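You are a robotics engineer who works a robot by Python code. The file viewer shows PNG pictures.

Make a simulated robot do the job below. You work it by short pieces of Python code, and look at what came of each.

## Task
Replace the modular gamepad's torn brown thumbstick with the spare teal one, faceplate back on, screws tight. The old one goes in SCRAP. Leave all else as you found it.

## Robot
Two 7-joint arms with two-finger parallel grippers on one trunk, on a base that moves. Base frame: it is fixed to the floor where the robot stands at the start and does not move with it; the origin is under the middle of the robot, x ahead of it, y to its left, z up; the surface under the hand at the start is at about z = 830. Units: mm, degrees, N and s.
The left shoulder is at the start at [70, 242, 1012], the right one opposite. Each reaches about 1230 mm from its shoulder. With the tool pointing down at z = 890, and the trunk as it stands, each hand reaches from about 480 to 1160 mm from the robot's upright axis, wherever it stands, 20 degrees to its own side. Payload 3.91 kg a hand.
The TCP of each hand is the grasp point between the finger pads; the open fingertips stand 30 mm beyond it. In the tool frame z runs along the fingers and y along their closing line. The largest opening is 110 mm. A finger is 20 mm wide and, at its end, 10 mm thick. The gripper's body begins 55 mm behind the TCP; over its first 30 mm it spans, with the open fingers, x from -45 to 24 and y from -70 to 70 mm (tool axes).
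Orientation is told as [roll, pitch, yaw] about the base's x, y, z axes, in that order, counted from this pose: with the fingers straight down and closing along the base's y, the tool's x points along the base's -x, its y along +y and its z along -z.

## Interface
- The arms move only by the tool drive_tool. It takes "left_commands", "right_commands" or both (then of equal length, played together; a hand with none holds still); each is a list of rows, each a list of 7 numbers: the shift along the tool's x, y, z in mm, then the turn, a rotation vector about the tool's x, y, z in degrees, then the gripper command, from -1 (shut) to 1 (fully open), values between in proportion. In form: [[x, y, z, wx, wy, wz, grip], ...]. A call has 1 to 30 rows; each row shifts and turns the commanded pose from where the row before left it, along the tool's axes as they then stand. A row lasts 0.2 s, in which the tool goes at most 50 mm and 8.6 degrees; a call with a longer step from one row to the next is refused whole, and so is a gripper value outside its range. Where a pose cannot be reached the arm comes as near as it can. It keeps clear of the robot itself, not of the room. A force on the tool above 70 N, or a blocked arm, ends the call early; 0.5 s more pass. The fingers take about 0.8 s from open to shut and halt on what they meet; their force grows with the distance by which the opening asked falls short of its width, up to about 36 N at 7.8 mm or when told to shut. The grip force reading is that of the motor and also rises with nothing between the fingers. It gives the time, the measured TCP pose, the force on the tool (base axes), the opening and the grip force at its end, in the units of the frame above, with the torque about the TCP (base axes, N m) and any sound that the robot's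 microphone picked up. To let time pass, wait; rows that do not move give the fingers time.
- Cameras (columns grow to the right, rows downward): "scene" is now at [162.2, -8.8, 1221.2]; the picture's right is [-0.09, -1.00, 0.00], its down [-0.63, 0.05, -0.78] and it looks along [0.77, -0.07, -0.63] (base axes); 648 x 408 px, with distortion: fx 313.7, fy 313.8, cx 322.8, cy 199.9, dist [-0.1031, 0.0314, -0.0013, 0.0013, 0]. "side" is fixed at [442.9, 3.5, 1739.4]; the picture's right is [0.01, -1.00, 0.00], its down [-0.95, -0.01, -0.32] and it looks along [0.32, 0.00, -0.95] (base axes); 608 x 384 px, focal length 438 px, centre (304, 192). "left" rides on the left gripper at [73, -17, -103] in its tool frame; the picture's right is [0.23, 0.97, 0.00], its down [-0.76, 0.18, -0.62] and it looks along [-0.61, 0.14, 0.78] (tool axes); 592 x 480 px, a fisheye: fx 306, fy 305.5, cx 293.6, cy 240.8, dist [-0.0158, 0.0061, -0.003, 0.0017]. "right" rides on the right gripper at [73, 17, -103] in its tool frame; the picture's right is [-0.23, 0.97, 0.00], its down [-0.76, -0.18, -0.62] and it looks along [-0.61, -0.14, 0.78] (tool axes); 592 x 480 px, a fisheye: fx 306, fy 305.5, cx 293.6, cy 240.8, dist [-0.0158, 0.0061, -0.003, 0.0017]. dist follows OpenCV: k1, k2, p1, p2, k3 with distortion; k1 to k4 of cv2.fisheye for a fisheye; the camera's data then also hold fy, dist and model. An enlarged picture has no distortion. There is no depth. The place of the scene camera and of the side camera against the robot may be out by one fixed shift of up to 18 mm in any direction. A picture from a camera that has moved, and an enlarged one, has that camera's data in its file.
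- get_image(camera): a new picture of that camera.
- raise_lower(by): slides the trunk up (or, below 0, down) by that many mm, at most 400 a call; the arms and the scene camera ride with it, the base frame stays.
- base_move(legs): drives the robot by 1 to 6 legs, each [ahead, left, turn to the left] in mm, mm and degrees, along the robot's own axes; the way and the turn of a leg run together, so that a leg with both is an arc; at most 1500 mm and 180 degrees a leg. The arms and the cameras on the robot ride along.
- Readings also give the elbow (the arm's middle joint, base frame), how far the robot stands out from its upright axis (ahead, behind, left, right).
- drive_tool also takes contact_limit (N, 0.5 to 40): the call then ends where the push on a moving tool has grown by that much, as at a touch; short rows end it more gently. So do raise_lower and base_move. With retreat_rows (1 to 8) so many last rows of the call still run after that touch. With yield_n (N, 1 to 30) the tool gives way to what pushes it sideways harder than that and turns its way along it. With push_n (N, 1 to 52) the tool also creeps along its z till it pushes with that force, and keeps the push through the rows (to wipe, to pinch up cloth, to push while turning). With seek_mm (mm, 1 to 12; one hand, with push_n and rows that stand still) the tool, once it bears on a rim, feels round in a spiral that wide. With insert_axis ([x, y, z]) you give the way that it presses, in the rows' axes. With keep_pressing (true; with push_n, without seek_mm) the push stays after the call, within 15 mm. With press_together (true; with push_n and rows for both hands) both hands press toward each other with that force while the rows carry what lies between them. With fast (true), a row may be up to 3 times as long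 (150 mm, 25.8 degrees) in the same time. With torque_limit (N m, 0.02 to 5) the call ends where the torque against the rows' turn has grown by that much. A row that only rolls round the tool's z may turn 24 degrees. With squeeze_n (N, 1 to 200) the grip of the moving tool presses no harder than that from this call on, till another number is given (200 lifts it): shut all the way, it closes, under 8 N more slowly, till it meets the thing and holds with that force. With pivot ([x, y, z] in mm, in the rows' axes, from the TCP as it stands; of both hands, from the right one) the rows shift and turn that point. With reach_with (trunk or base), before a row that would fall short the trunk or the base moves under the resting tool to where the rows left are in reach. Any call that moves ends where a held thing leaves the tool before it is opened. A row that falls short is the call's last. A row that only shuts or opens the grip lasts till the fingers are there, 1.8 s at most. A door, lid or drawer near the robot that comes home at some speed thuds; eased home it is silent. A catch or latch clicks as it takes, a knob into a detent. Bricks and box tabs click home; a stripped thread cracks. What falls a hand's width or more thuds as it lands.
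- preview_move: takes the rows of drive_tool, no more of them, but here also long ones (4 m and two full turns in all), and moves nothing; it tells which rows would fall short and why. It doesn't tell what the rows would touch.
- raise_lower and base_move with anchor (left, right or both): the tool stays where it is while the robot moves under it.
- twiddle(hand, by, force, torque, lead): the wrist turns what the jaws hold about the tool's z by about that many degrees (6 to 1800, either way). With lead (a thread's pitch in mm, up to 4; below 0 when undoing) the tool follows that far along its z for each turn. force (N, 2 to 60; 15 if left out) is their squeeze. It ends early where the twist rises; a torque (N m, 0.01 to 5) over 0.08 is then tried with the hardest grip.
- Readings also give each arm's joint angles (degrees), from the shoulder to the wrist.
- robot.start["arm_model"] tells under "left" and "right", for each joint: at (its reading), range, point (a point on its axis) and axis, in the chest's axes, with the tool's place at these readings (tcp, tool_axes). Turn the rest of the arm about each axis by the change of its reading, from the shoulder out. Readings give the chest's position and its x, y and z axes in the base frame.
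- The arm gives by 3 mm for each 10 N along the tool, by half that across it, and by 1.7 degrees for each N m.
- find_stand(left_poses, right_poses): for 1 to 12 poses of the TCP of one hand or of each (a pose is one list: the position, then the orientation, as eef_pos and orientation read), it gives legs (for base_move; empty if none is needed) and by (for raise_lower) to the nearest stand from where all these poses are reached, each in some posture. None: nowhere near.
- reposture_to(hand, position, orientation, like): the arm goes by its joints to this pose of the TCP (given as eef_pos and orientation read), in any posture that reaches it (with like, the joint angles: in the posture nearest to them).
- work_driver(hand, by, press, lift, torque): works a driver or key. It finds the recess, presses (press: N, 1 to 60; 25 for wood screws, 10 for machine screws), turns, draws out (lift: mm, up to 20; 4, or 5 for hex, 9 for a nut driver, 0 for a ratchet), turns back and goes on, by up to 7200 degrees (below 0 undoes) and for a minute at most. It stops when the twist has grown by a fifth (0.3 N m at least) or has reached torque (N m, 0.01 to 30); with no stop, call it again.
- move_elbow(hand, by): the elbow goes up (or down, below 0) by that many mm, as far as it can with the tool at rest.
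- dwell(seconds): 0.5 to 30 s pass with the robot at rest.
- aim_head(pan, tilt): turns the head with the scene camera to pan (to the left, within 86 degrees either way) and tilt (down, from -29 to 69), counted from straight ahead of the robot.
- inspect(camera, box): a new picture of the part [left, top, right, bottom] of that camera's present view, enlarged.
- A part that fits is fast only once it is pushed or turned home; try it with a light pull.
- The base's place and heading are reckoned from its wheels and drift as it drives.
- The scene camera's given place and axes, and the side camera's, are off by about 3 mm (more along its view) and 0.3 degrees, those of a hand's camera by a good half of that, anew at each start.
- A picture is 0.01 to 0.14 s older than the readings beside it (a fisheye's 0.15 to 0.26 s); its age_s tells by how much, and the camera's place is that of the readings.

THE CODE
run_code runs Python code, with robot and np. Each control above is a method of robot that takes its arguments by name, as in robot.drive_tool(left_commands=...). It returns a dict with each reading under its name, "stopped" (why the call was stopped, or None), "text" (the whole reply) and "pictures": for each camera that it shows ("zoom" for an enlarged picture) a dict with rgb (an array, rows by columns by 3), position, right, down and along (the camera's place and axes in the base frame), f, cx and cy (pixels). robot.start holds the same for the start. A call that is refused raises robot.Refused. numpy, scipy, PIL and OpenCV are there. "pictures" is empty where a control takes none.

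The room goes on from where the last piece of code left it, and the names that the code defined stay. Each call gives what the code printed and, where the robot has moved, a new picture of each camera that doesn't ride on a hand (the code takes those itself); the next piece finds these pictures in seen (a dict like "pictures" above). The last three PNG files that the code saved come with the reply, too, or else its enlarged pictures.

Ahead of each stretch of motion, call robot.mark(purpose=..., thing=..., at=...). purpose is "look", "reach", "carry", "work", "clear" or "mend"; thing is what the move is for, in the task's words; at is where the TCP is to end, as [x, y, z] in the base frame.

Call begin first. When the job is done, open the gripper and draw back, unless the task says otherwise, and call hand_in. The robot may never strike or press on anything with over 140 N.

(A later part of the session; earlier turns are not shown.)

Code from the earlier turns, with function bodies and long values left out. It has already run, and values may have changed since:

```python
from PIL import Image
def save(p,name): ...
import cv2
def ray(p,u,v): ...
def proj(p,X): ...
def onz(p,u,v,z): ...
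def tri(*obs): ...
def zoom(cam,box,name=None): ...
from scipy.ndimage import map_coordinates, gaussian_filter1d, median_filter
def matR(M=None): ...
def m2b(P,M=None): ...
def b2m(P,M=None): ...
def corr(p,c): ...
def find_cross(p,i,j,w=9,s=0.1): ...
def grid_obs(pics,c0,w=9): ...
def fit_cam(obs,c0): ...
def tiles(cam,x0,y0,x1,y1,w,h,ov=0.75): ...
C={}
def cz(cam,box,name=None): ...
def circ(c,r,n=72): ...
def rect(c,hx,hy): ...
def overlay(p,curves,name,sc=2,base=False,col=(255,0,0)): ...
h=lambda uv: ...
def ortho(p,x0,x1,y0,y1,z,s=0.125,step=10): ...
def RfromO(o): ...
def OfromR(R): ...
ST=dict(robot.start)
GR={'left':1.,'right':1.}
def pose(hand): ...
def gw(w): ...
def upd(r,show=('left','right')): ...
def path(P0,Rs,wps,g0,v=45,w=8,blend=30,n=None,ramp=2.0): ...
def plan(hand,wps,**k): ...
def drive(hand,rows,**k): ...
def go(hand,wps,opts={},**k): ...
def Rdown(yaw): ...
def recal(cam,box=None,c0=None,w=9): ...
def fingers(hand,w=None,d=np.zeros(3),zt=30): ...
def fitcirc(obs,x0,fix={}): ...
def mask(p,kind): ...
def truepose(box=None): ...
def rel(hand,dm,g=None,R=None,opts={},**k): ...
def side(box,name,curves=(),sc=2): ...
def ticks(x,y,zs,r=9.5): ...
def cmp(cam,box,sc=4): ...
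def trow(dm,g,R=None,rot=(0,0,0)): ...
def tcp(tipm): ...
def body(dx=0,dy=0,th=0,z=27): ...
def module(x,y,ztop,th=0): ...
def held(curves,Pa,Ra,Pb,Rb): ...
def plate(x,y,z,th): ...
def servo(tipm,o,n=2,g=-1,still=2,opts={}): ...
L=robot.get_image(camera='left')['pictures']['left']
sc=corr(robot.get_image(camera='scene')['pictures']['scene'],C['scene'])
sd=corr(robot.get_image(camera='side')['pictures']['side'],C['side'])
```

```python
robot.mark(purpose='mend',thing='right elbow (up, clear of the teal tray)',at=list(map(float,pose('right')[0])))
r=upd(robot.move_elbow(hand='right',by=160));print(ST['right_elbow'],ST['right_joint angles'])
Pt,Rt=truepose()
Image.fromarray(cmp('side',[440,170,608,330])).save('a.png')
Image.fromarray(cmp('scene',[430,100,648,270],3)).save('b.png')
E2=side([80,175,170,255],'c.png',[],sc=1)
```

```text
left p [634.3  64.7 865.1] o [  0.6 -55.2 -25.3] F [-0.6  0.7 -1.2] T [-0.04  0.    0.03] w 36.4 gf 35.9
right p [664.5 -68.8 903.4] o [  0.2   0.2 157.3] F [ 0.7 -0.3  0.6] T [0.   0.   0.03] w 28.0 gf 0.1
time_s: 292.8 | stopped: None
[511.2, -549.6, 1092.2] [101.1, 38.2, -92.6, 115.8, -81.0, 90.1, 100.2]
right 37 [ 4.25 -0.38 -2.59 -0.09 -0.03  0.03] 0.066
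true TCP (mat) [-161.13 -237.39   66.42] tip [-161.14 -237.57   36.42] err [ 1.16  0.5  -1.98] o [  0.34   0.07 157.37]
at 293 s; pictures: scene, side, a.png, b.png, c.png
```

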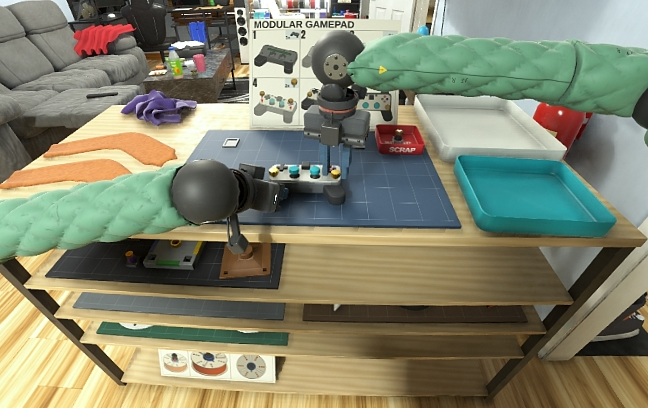

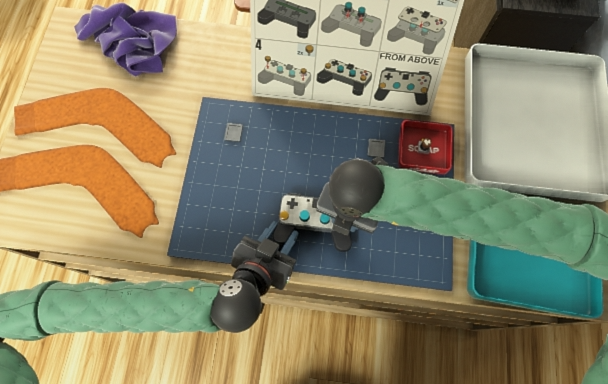

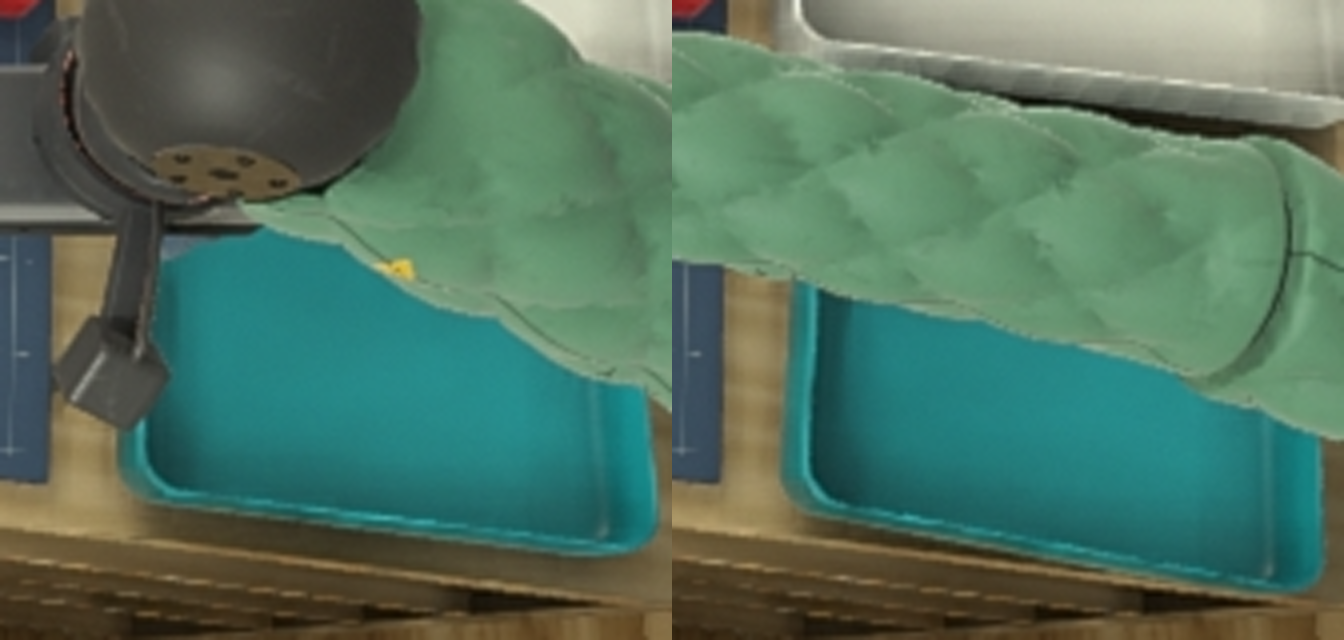

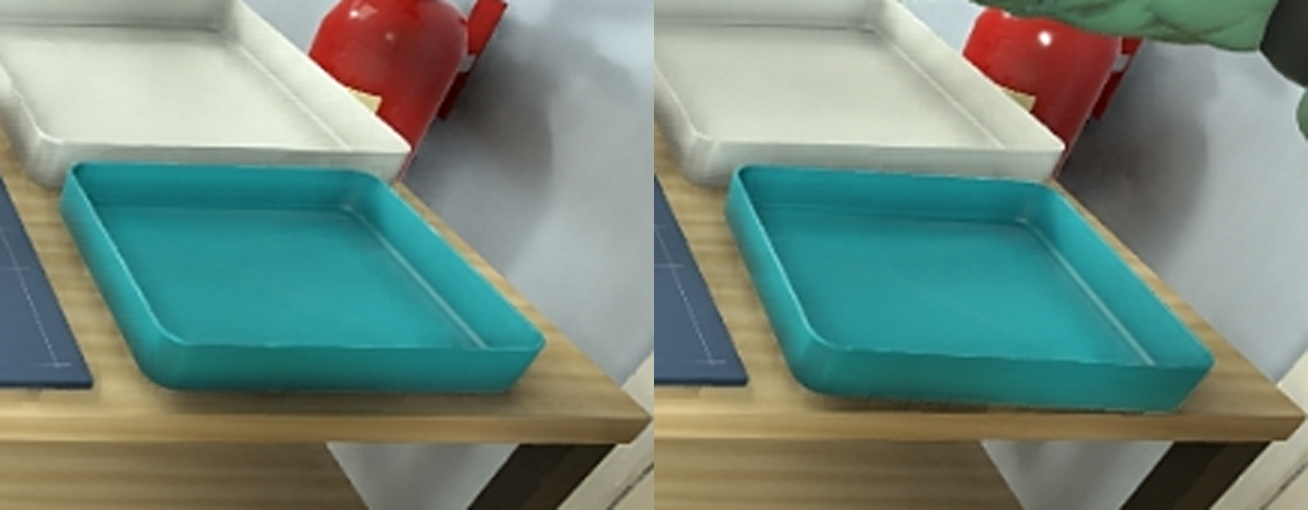

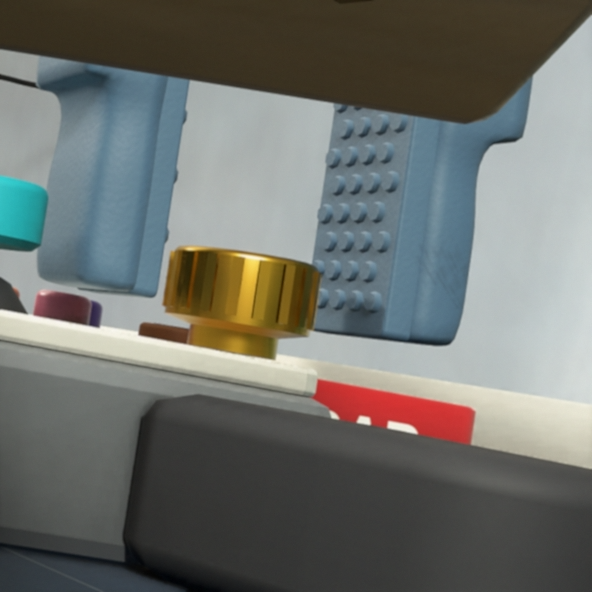

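```python
robot.mark(purpose='work',thing='right screw (tighten)',at=list(map(float,pose('right')[0])))
def roll(a,g,step=24,still=0,**k):
    n=int(np.ceil(abs(a)/step-1e-9))
    r=robot.drive_tool(right_commands=[[0,0,0,0,0,a/n,g]]*n+[[0,0,0,0,0,0,g]]*still,**k);GR['right']=g
    upd(r);print('elbow',ST['right_elbow'],'j7',ST['right_joint angles'][6]);return r
roll(-216,gw(28),step=23.9)
drive('right',[[0,0,0,0,0,0,-1]],squeeze_n=200)
r=roll(140,-1,step=14,torque_limit=0.09)
if not r['stopped'] and ST['right_elbow'][2]>990: r=roll(120,-1,step=6,torque_limit=0.09)
E2=side([80,175,170,255],'c.png',[],sc=2)
```

```text
left p [634.3  64.7 865. ] o [  0.6 -55.2 -25.3] F [-0.2  0.1 -2.9] T [ 0.01  0.01 -0.02] w 36.4 gf 35.9
right p [665.5 -68.9 904.3] o [ 0.1 -0.1 13.3] F [0.7 0.  0.6] T [-0.02 -0.02 -0.02] w 28.0 gf 0.1
time_s: 295.2 | right joints allow a turn about the tool's z of: [290.0, -50.0] | stopped: None
elbow [518.1, -545.6, 1043.5] j7 -115.4
left p [634.4  64.7 865. ] o [  0.6 -55.2 -25.3] F [ 0.3  0.2 -1.9] T [0.07 0.03 0.03] w 36.4 gf 35.8
right p [666.6 -67.8 903.5] o [ 0.1 -0.1 13.3] F [-0.8 -0.4 -0.6] T [-0.04 -0.02 -0.02] w 16.4 gf 35.8
time_s: 295.8 | right joints allow a turn about the tool's z of: [290.0, -50.0] | stopped: None
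left p [634.4  64.8 866.5] o [  0.4 -55.2 -25.2] F [-0.6  4.3 -2.2] T [-0.04  0.05  0.08] w 36.4 gf 35.7
right p [663.7 -69.8 903.4] o [   0.1   -0.2 -126.8] F [ 0.  -5.3  0. ] T [-0.1   0.04  0.02] w 16.4 gf 35.7
time_s: 298.2 | right joints allow a turn about the tool's z of: [150.0, -190.0] | stopped: None
elbow [512.0, -548.5, 1074.2] j7 24.6
left p [634.5  63.2 866.3] o [  0.5 -55.2 -24.5] F [-1.  -0.2  0.3] T [-0.05 -0.04 -0.05] w 36.4 gf 36.3
right p [664.4 -67.6 903.2] o [  0.1   0.  179.1] F [2.1 0.3 0.6] T [ 0.01  0.   -0.02] w 16.4 gf 35.8
time_s: 300.7 | right joints allow a turn about the tool's z of: [90.0, -250.0] | stopped in row 10 (right hand): the torque grew by the amount asked; the commanded pose is now the measured one | stopped: stopped in row 10 (right hand): the torque grew by the amount asked; the commanded pose is now the measured one
elbow [509.8, -549.5, 1088.4] j7 78.5
at 301 s; pictures: scene, side, c.png
```

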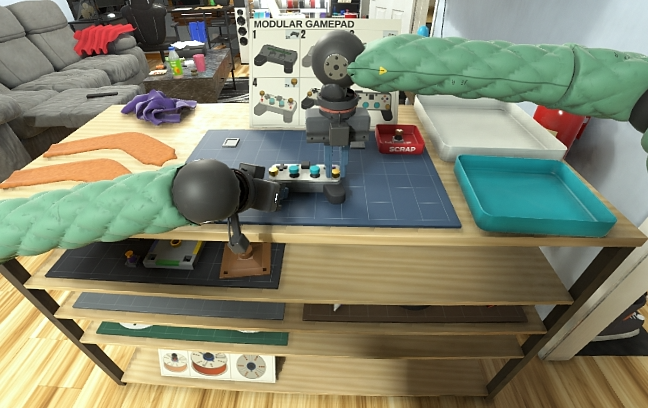

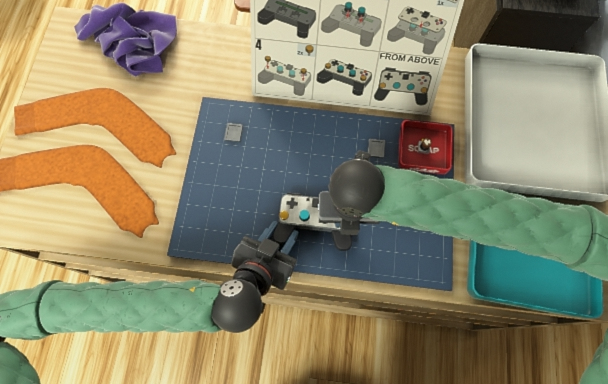

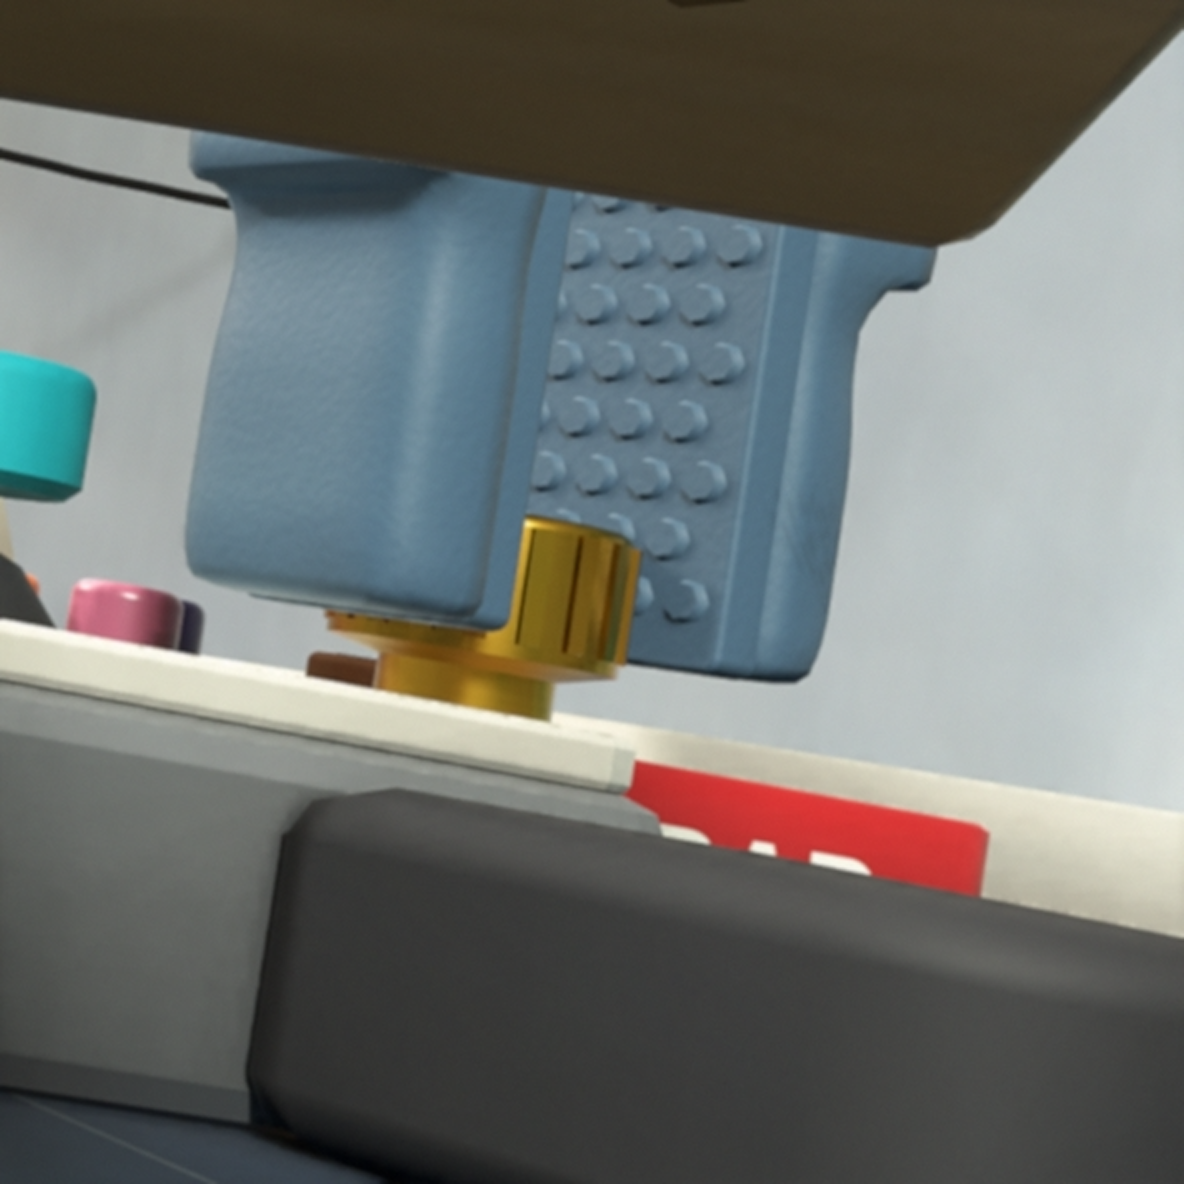

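```python
ims=[]
for k in range(4):
    r=robot.drive_tool(right_commands=[[0,0,0,0,0,2.5,-1],[0,0,0,0,0,0,-1]]);upd(r)
    ims.append(zoom('left',[118,192,152,222])['rgb'][::-1,::-1])
    if ST['right_ft_torque'][2]>0.24 or 'sound' in r['text']: break
Image.fromarray(np.hstack(ims)).save('a.png')
```

```text
left p [634.6  63.3 866.3] o [  0.5 -55.2 -24.8] F [0.4 0.1 1. ] T [-0.01  0.   -0.08] w 36.4 gf 36.0
right p [664.3 -67.5 903.2] o [  0.    0.1 176.9] F [-0.5  1.9  1.3] T [-0.02 -0.02  0.09] w 16.4 gf 35.9
time_s: 301.2 | right joints allow a turn about the tool's z of: [90.0, -250.0] | stopped: None
left p [634.7  63.3 866.3] o [  0.5 -55.2 -24.8] F [ 1.2 -1.2  2.3] T [ 0.11 -0.16  0.04] w 36.4 gf 36.1
right p [664.2 -67.5 903.2] o [  0.1   0.1 174.5] F [0.6 2.2 1.5] T [ 0.04 -0.05  0.15] w 16.4 gf 36.0
time_s: 301.6 | right joints allow a turn about the tool's z of: [90.0, -250.0] | stopped: None
left p [634.7  63.3 866.3] o [  0.5 -55.2 -24.8] F [-1.2 -1.6  1.1] T [ 0.12 -0.09  0.28] w 36.4 gf 35.3
right p [664.2 -67.5 903.2] o [  0.1   0.1 172.1] F [0.7 2.5 2.5] T [-0.01 -0.03  0.1 ] w 16.4 gf 36.1
time_s: 302.1 | right joints allow a turn about the tool's z of: [90.0, -250.0] | stopped: None
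left p [634.7  63.3 866.3] o [  0.5 -55.2 -24.8] F [ 0.4 -0.8  0.7] T [-0.03 -0.06 -0.05] w 36.4 gf 36.3
right p [664.2 -67.4 903.2] o [  0.2   0.  169.6] F [1.5 1.6 2.2] T [0.05 0.01 0.18] w 16.4 gf 35.6
time_s: 302.6 | right joints allow a turn about the tool's z of: [80.0, -260.0] | stopped: None
at 303 s; pictures: scene, side
```

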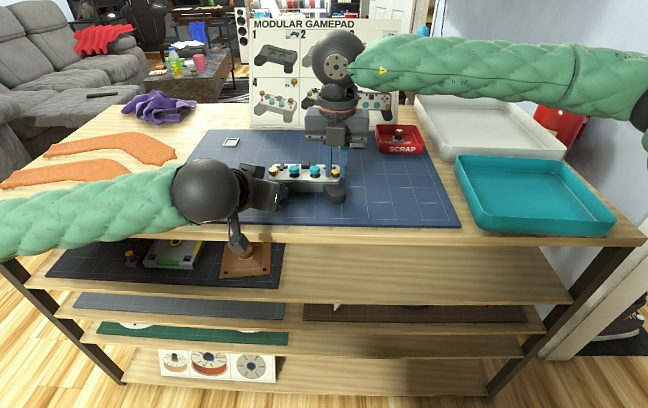

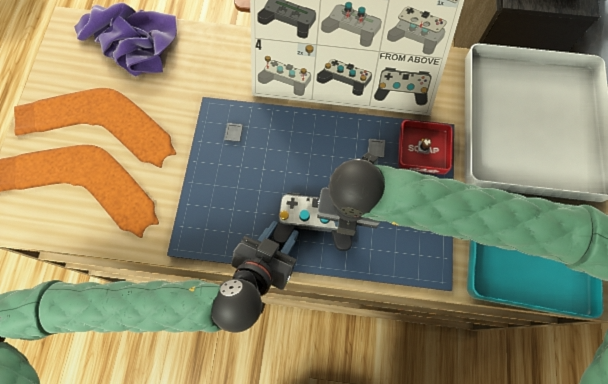

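```python
print([i.shape for i in ims])
Image.fromarray(np.vstack([np.hstack(ims[:2]),np.hstack(ims[2:])])).save('a.png')
E2=side([80,175,170,255],'c.png',[],sc=2)
```

```text
[(592, 592, 3), (592, 592, 3), (592, 592, 3), (592, 592, 3)]
at 303 s; pictures: a.png, c.png
```

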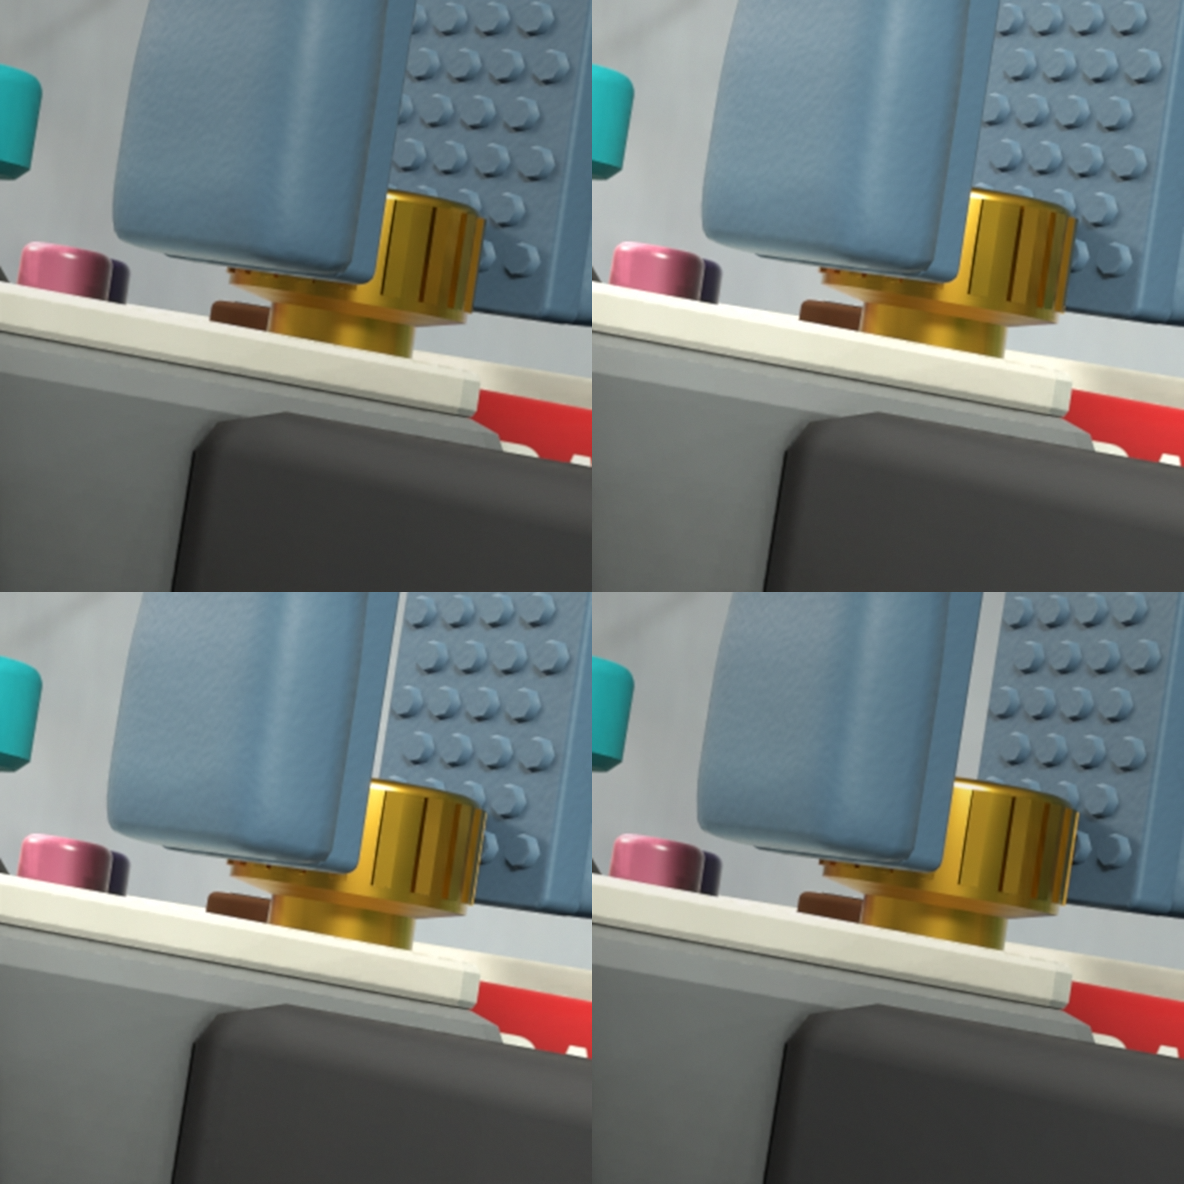

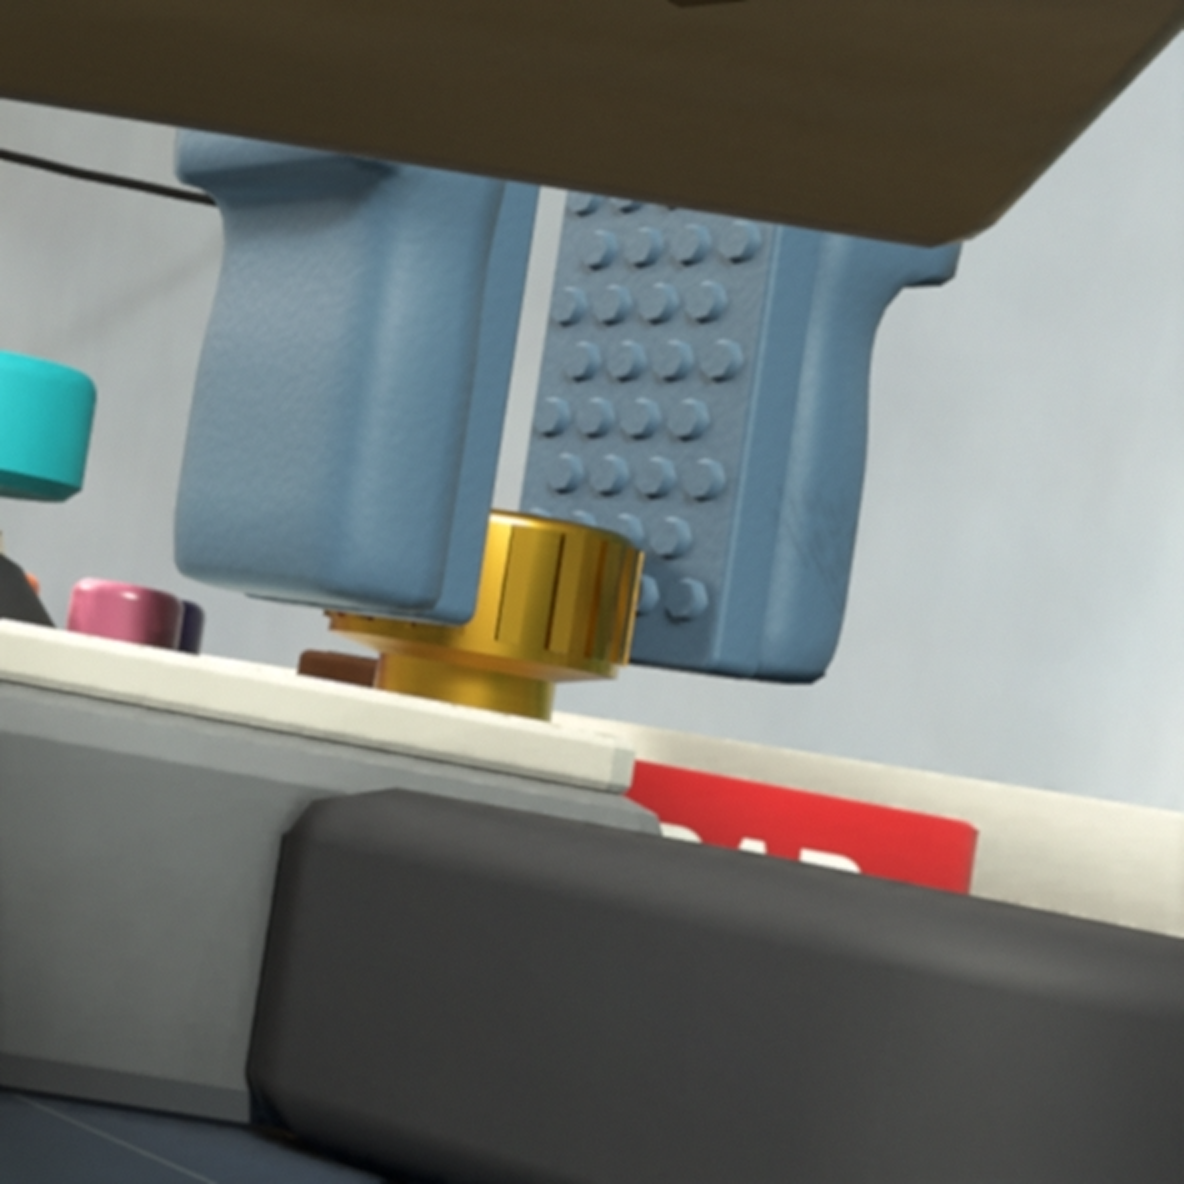

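```python
import os,glob
fs=sorted(glob.glob('*.png'),key=os.path.getmtime);print(len(fs),fs[:5],fs[-5:]);print([f for f in os.listdir('.') if not f.endswith('.png')][:10])
im=Image.open([f for f in fs if 'zoom' in f][-1]);print(im.info)
```

```text
3 ['b.png', 'a.png', 'c.png'] ['b.png', 'a.png', 'c.png']
['now.json', '.link', '.new', '.mark', '.shown', 'printed.txt', 'pics']
Traceback (most recent call last):
  File "code63", line 3, in <module>
    im=Image.open([f for f in fs if 'zoom' in f][-1]);print(im.info)
                  ~~~~~~~~~~~~~~~~~~~~~~~~~~~~~~^^^^
IndexError: list index out of range
at 303 s; pictures: none, as the robot has not moved
```

```python
fs=sorted(glob.glob('pics/*.png'),key=os.path.getmtime);print(len(fs),fs[:5],fs[-5:])
print(Image.open(fs[-1]).info)
```

```text
916 ['pics/106_zoom.png', 'pics/001_scene.png', 'pics/408_zoom.png', 'pics/122_zoom.png', 'pics/366_zoom.png'] ['pics/331_zoom.png', 'pics/640_zoom.png', 'pics/031_zoom.png', 'pics/542_zoom.png', 'pics/123_zoom.png']
{}
at 303 s; pictures: none, as the robot has not moved
```

```python
fs=sorted(glob.glob('pics/*_zoom.png'))
def thumb(a): 
    t=cv2.resize(cv2.cvtColor(a,cv2.COLOR_RGB2GRAY),(48,48),interpolation=cv2.INTER_AREA).astype(float);t-=t.mean();return t/np.linalg.norm(t)
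TH={f:thumb(np.array(Image.open(f).convert('RGB'))) for f in fs[:260]}
def best(box):
    p=zoom('left',box);t=thumb(p['rgb']);s=sorted([(-(t*v).sum(),f) for f,v in TH.items()])[:3];print(s);return p,np.array(Image.open(s[0][1]).convert('RGB'))
pn,old=best([70,160,190,280])
f=lambda a:cv2.resize(a[170:330,240:420][::-1,::-1],None,fx=3.5,fy=3.5,interpolation=cv2.INTER_CUBIC)
Image.fromarray(np.hstack([f(old),f(pn['rgb'])])).save('a.png')
pl_,oldL=best([235,150,345,250])
Image.fromarray(np.hstack([oldL[::-1,::-1],pl_['rgb'][::-1,::-1]])).save('b.png')
```

```text
[(np.float64(-0.9366897345523076), 'pics/132_zoom.png'), (np.float64(-0.7496223272391941), 'pics/183_zoom.png'), (np.float64(-0.7444554156190225), 'pics/181_zoom.png')]
[(np.float64(-0.9510863416520257), 'pics/202_zoom.png'), (np.float64(-0.6056773192307102), 'pics/076_zoom.png'), (np.float64(-0.5829918709459331), 'pics/104_zoom.png')]
at 303 s; pictures: a.png, b.png
```

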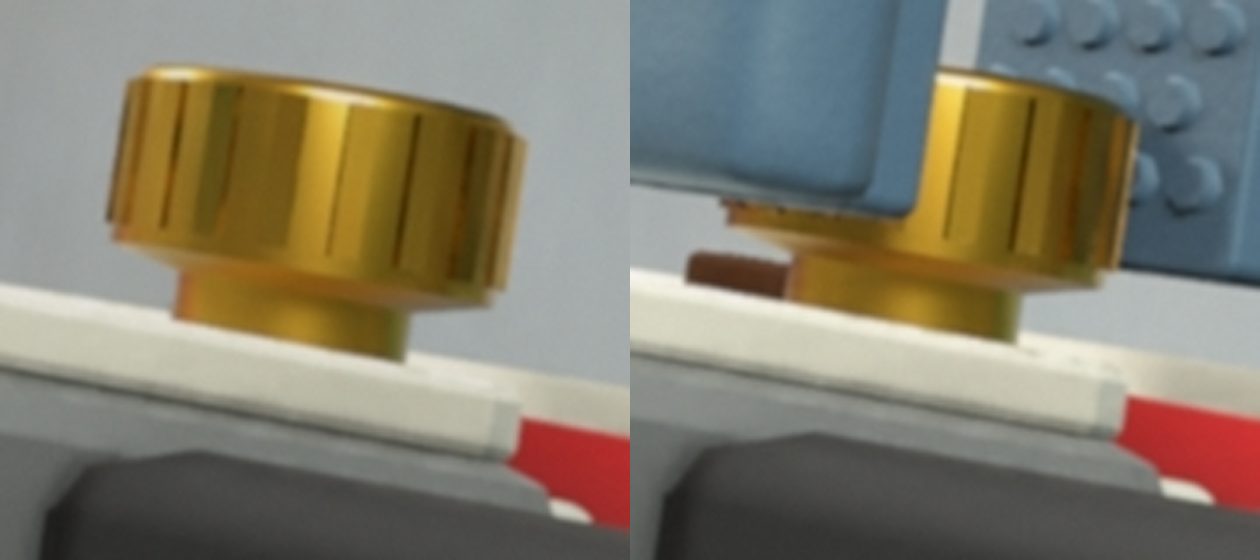

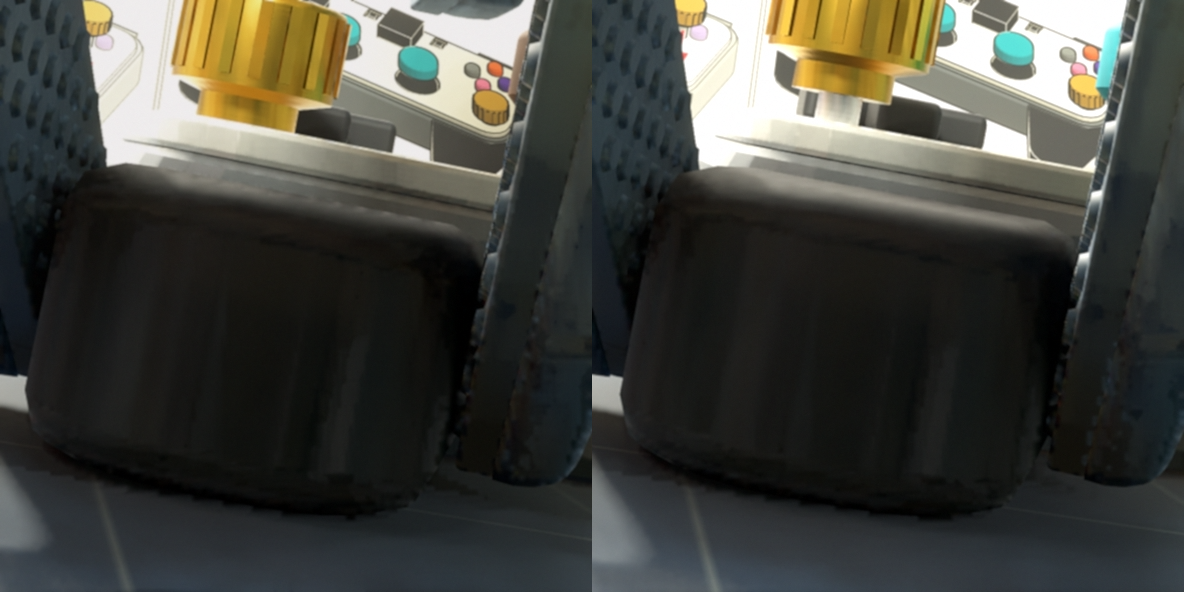

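```python
from scipy.ndimage import gaussian_filter
from scipy.optimize import minimize
def shift(a,b,box,x0):
    x0_,y0_,x1_,y1_=box;Y,X=np.mgrid[y0_:y1_,x0_:x1_].astype(float)
    ga=gaussian_filter(a.astype(float),(2,2,0),order=(1,0,0));gb=gaussian_filter(b.astype(float),(2,2,0),order=(1,0,0))
    ha=gaussian_filter(a.astype(float),(2,2,0),order=(0,1,0));hb=gaussian_filter(b.astype(float),(2,2,0),order=(0,1,0))
    va=np.concatenate([g[y0_:y1_,x0_:x1_,k].ravel() for g in(ga,ha) for k in range(3)])
    def c(s):
        vb=np.concatenate([map_coordinates(g[...,k],[Y+s[1],X+s[0]],order=1).ravel() for g in(gb,hb) for k in range(3)])
        return -np.corrcoef(va,vb)[0,1]
    s=minimize(c,x0,method='Nelder-Mead');return s.x,round(-s.fun,2)
a,b=f(old),f(pn['rgb'])
print('screw low',shift(a,b,(310,245,480,312),[-16,-18]))
print('screw ribs',shift(a,b,(335,100,440,290),[-12,-18]))
print('body',shift(a,b,(30,435,330,550),[-16,-18]))
print('plate',shift(a,b,(300,375,525,470),[-22,-18]))
```

```text
screw low (array([-14.42, -18.  ]), np.float64(0.93))
screw ribs (array([-13.9 , -16.59]), np.float64(0.92))
body (array([-11.6, -18.1]), np.float64(0.97))
plate (array([-24.15, -21.88]), np.float64(0.95))
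at 303 s; pictures: none, as the robot has not moved
```

```python
for k in range(3):
    r=robot.drive_tool(right_commands=[[0,0,0,0,0,3.5,-1],[0,0,0,0,0,0,-1]]);upd(r)
    if ST['right_ft_torque'][2]>0.23: break
E2=side([80,175,170,255],'c.png',[],sc=2)
```

```text
left p [634.7  63.3 866.3] o [  0.5 -55.2 -24.9] F [ 1.  -0.3  1.3] T [ 0.16 -0.04 -0.07] w 36.4 gf 35.6
right p [664.  -67.4 903.3] o [  0.2  -0.1 166.2] F [0.2 0.9 0.2] T [ 0.01 -0.06  0.14] w 16.4 gf 36.3
time_s: 303.3 | right joints allow a turn about the tool's z of: [80.0, -260.0] | stopped: None
left p [634.8  63.3 866.5] o [  0.3 -55.1 -24.9] F [ 0.5 -1.5 -0.3] T [-0.05  0.02 -0.18] w 36.4 gf 35.9
right p [663.9 -67.4 903.4] o [  0.   -0.3 162.7] F [0.2 2.4 0.3] T [ 0.09 -0.01  0.19] w 16.4 gf 36.4
time_s: 304.1 | right joints allow a turn about the tool's z of: [80.0, -260.0] | stopped: None
left p [634.9  63.5 866.5] o [  0.4 -55.1 -25.1] F [ 0.4 -0.9 -1.7] T [-0.05 -0.03 -0.17] w 36.4 gf 36.2
right p [663.9 -67.1 903.9] o [  0.    0.  159.2] F [-0.5 -0.5  2. ] T [0.02 0.03 0.16] w 16.4 gf 35.9
time_s: 304.8 | right joints allow a turn about the tool's z of: [70.0, -270.0] | stopped: None
at 305 s; pictures: scene, side, c.png
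```

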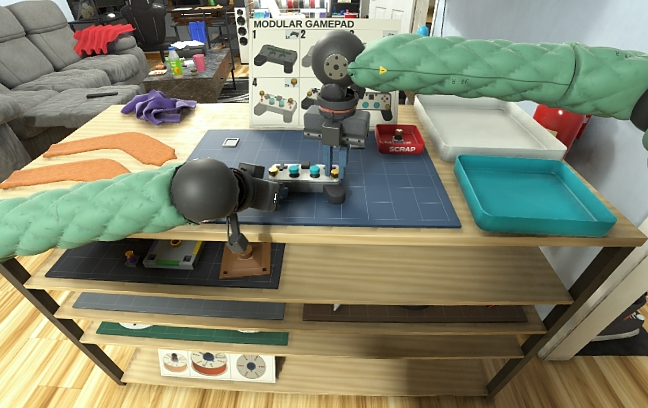

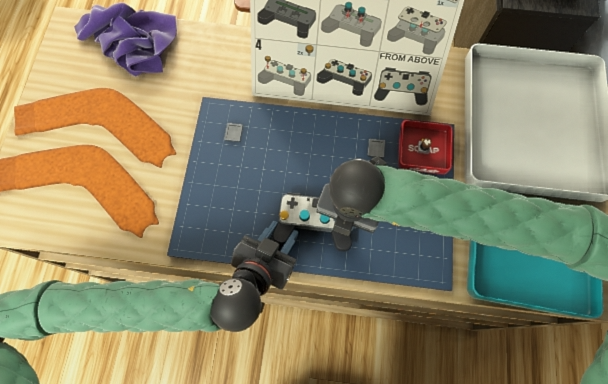

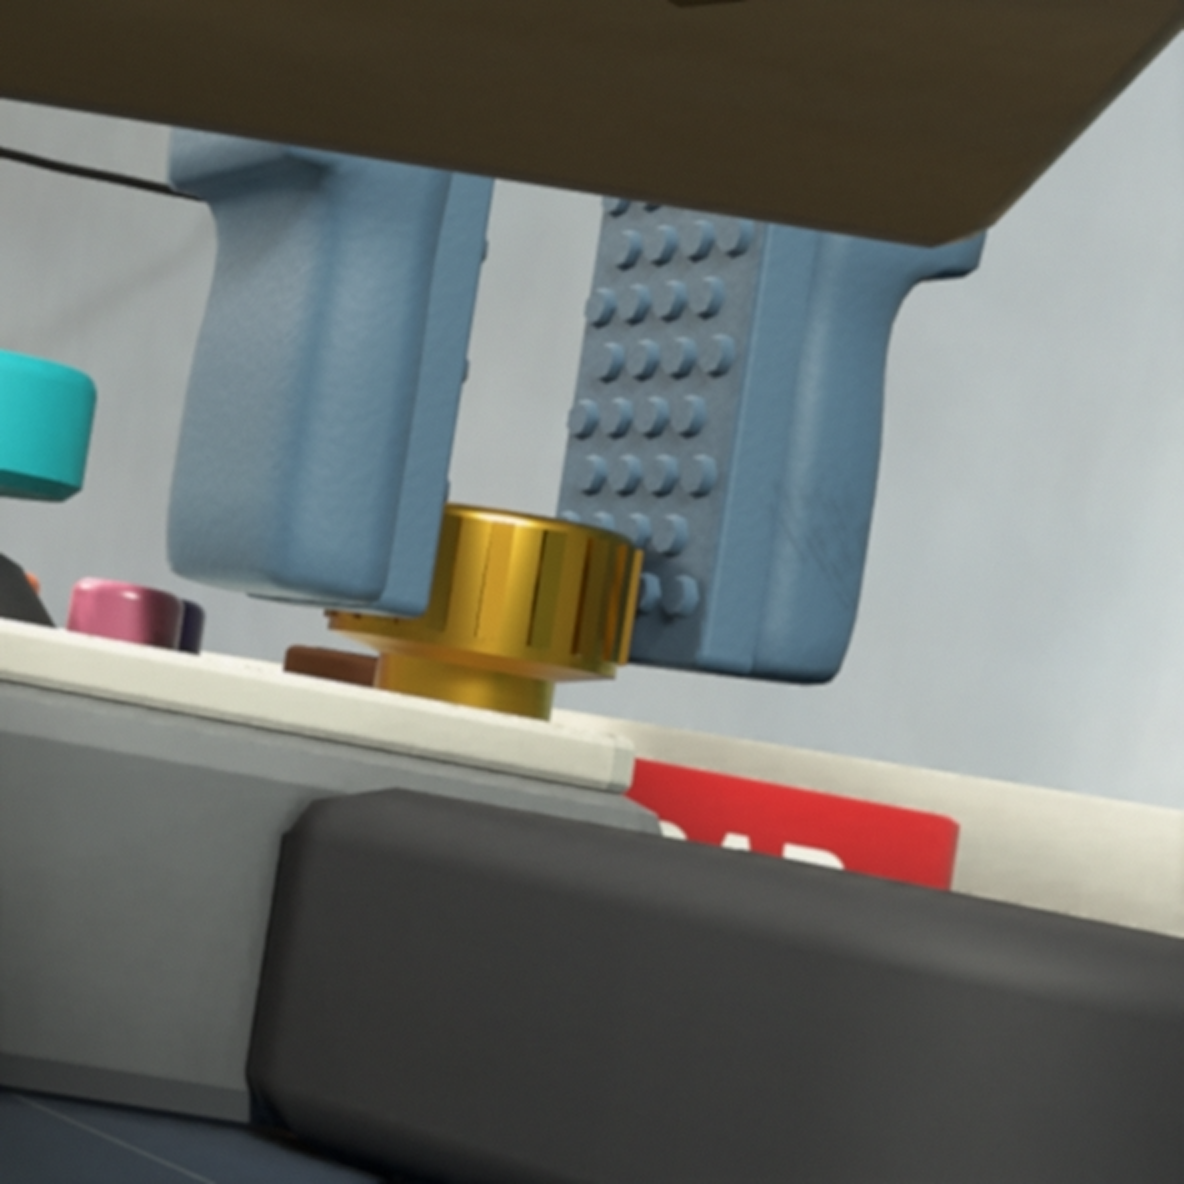

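```python
for k in range(2):
    r=robot.drive_tool(right_commands=[[0,0,0,0,0,4,-1]]*2);upd(r)
    if ST['right_ft_torque'][2]>0.23: break
E2=side([80,175,170,255],'c.png',[],sc=2)
pn=zoom('left',[70,160,190,280]);b=f(pn['rgb'])
print('screw low',shift(a,b,(310,245,480,312),[-16,-18]))
print('screw top',shift(a,b,(310,70,480,125),[-14,-18]))
print('body',shift(a,b,(30,435,330,550),[-16,-18]))
```

```text
left p [634.9  63.5 866.4] o [  0.4 -55.1 -25.2] F [-0.5 -2.1 -2. ] T [ 0.06 -0.01 -0.19] w 36.4 gf 35.0
right p [664.7 -66.4 903.3] o [ -0.1  -0.2 151. ] F [0.6 1.5 1.5] T [ 0.12 -0.08  0.19] w 16.1 gf 36.1
time_s: 305.6 | right joints allow a turn about the tool's z of: [70.0, -270.0] | stopped: None
left p [634.7  63.4 866.5] o [  0.4 -55.1 -25.3] F [-0.8 -1.1 -1.1] T [ 0.16  0.06 -0.2 ] w 36.4 gf 35.6
right p [664.6 -66.5 903.4] o [  0.2  -0.2 143.2] F [ 0.   2.3 -0.7] T [0.05 0.04 0.13] w 16.4 gf 36.1
time_s: 306.2 | right joints allow a turn about the tool's z of: [60.0, -280.0] | stopped: None
screw low (array([-15.59, -18.32]), np.float64(0.8))
screw top (array([-15.58, -17.2 ]), np.float64(0.86))
body (array([-11.42, -18.65]), np.float64(0.97))
at 306 s; pictures: scene, side, c.png
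```

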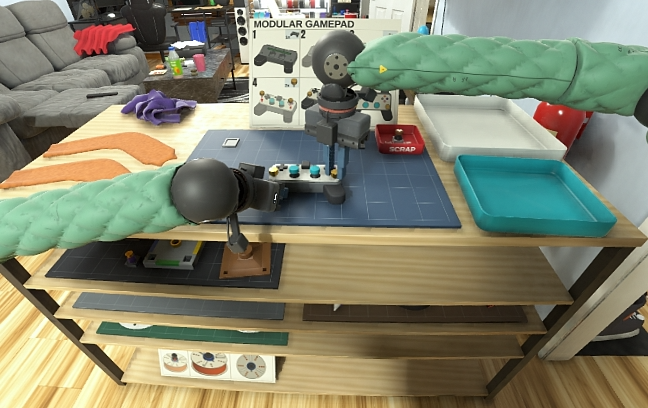

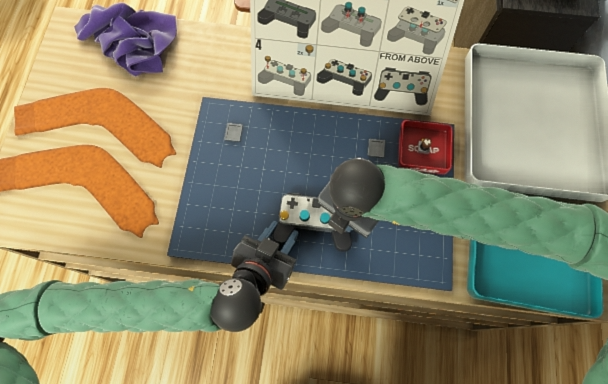

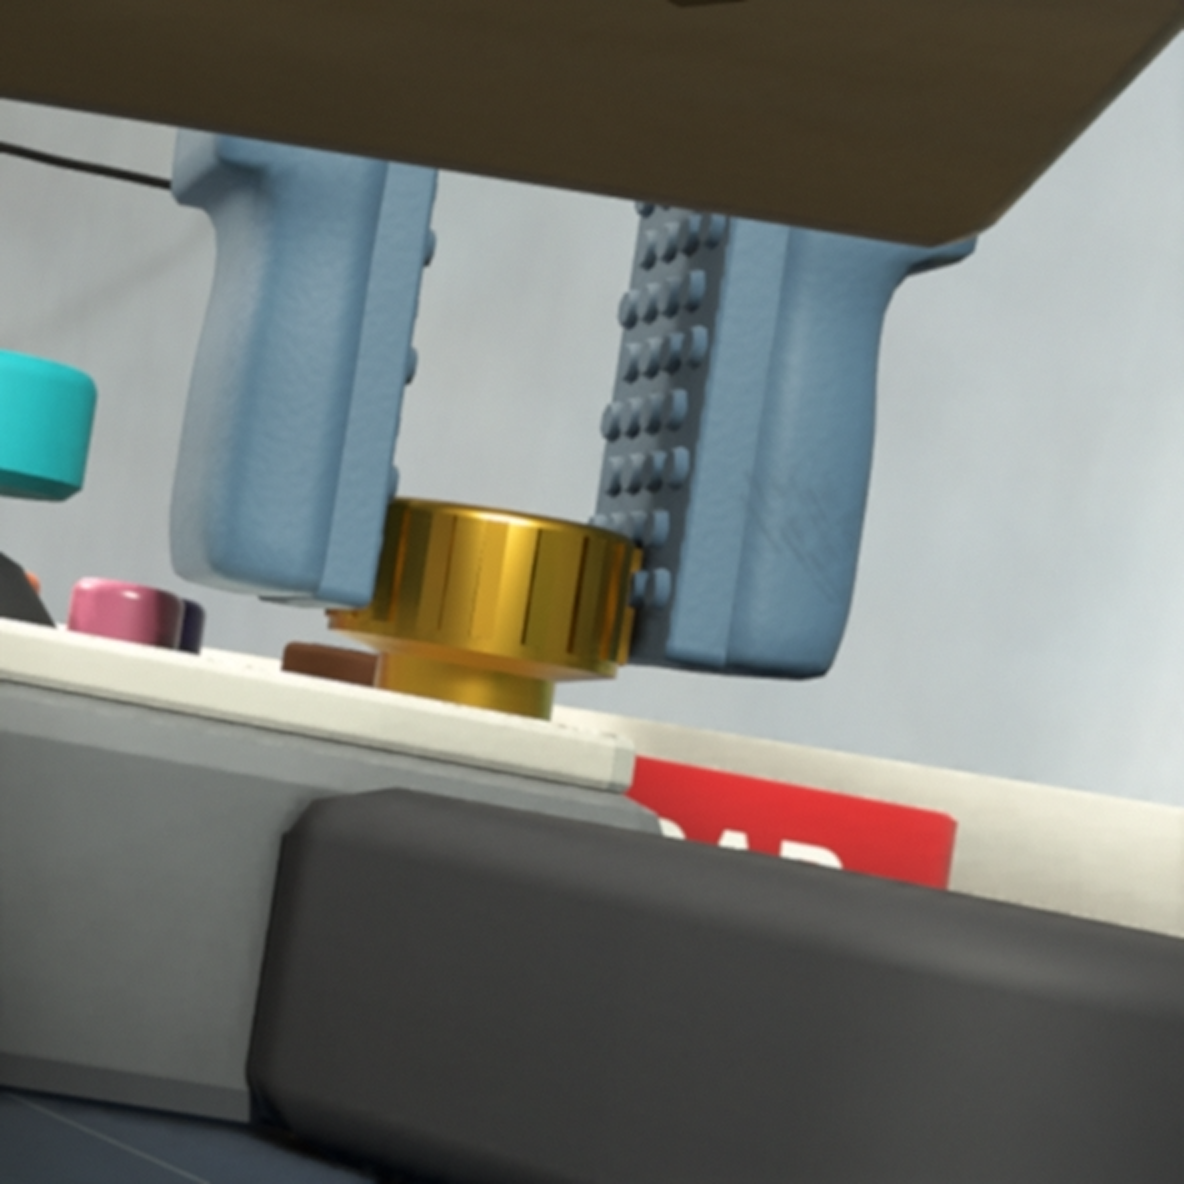

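```python
P,R=pose('right')
robot.mark(purpose='clear',thing='right screw',at=list(map(float,P+[0,0,22])))
drive('right',[[0,0,0,0,0,0,gw(27)]])
P,R=pose('right');err=np.array([1.9,-1.2,-2.4])
robot.mark(purpose='reach',thing='left screw',at=list(map(float,tcp([-160.8,-114.3,40]))))
wps=[(P+[0,0,24],Rdown(-195),None),(tcp([-161,-176,63]),Rdown(-122),None),(tcp([-160.8,-114.3,62]),Rdown(-48),None),(tcp([-160.8,-114.3,51]),Rdown(-36),None)]
rows,_,_=plan('right',wps,blend=[6,20,6],w=8.4);print(len(rows))
pv=robot.preview_move(right_commands=rows+[[0,0,15,0,0,0,gw(27)],[0,0,0,0,0,70,gw(27)],[0,0,0,0,0,50,gw(27)],[0,0,0,0,0,50,gw(27)],[0,0,0,0,0,50,gw(27)]])['text'];print(pv)
if pv.startswith('every'):
    drive('right',rows+[[0,0,0.3,0,0,0,gw(27)]]);print(ST['right_elbow'],ST['right_joint angles'])
    Pt,Rt=truepose()
    B=cz('right',[100,110,380,300]);overlay(B,[circ([-161,-114.5,46.6],9),circ([-161,-238.5,43.4],9)],'a.png')
    E1=side([245,195,345,285],'b.png',[],sc=1)
```

```text
left p [634.5  63.6 866.5] o [  0.4 -55.  -25. ] F [-0.9 -0.2 -2.1] T [ 0.    0.05 -0.15] w 36.4 gf 35.4
right p [664.3 -66.6 903.7] o [ -0.1   0.2 142.6] F [-0.2  0.6 -0.6] T [-0.01  0.    0.01] w 27.4 gf 0.1
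time_s: 307.0 | right joints allow a turn about the tool's z of: [60.0, -280.0] | stopped: None
24
every row is in reach
left p [634.7  65.3 865.4] o [  0.4 -55.  -24.9] F [ 0.2 -1.  -1.9] T [ 0.02  0.04 -0.1 ] w 36.4 gf 36.2
right p [678.9  53.9 917.6] o [ -0.1   0.5 -36.1] F [ 0.5 -1.3  0.1] T [ 0.04 -0.01 -0.02] w 27.4 gf 0.1
time_s: 312.1 | right joints allow a turn about the tool's z of: [270.0, -110.0] | stopped: None
[570.9, -437.9, 1053.0] [94.7, 24.8, -83.7, 107.4, -83.5, 96.3, -60.7]
right 26 [ 1.28  2.07 -1.3  -0.04  0.1  -0.99] 0.063
true TCP (mat) [-160.53 -114.44   80.76] tip [-160.72 -114.39   50.76] err [ 1.49 -0.13 -1.84] o [ -0.12   0.37 -37.05]
at 312 s; pictures: scene, side, a.png, b.png
```

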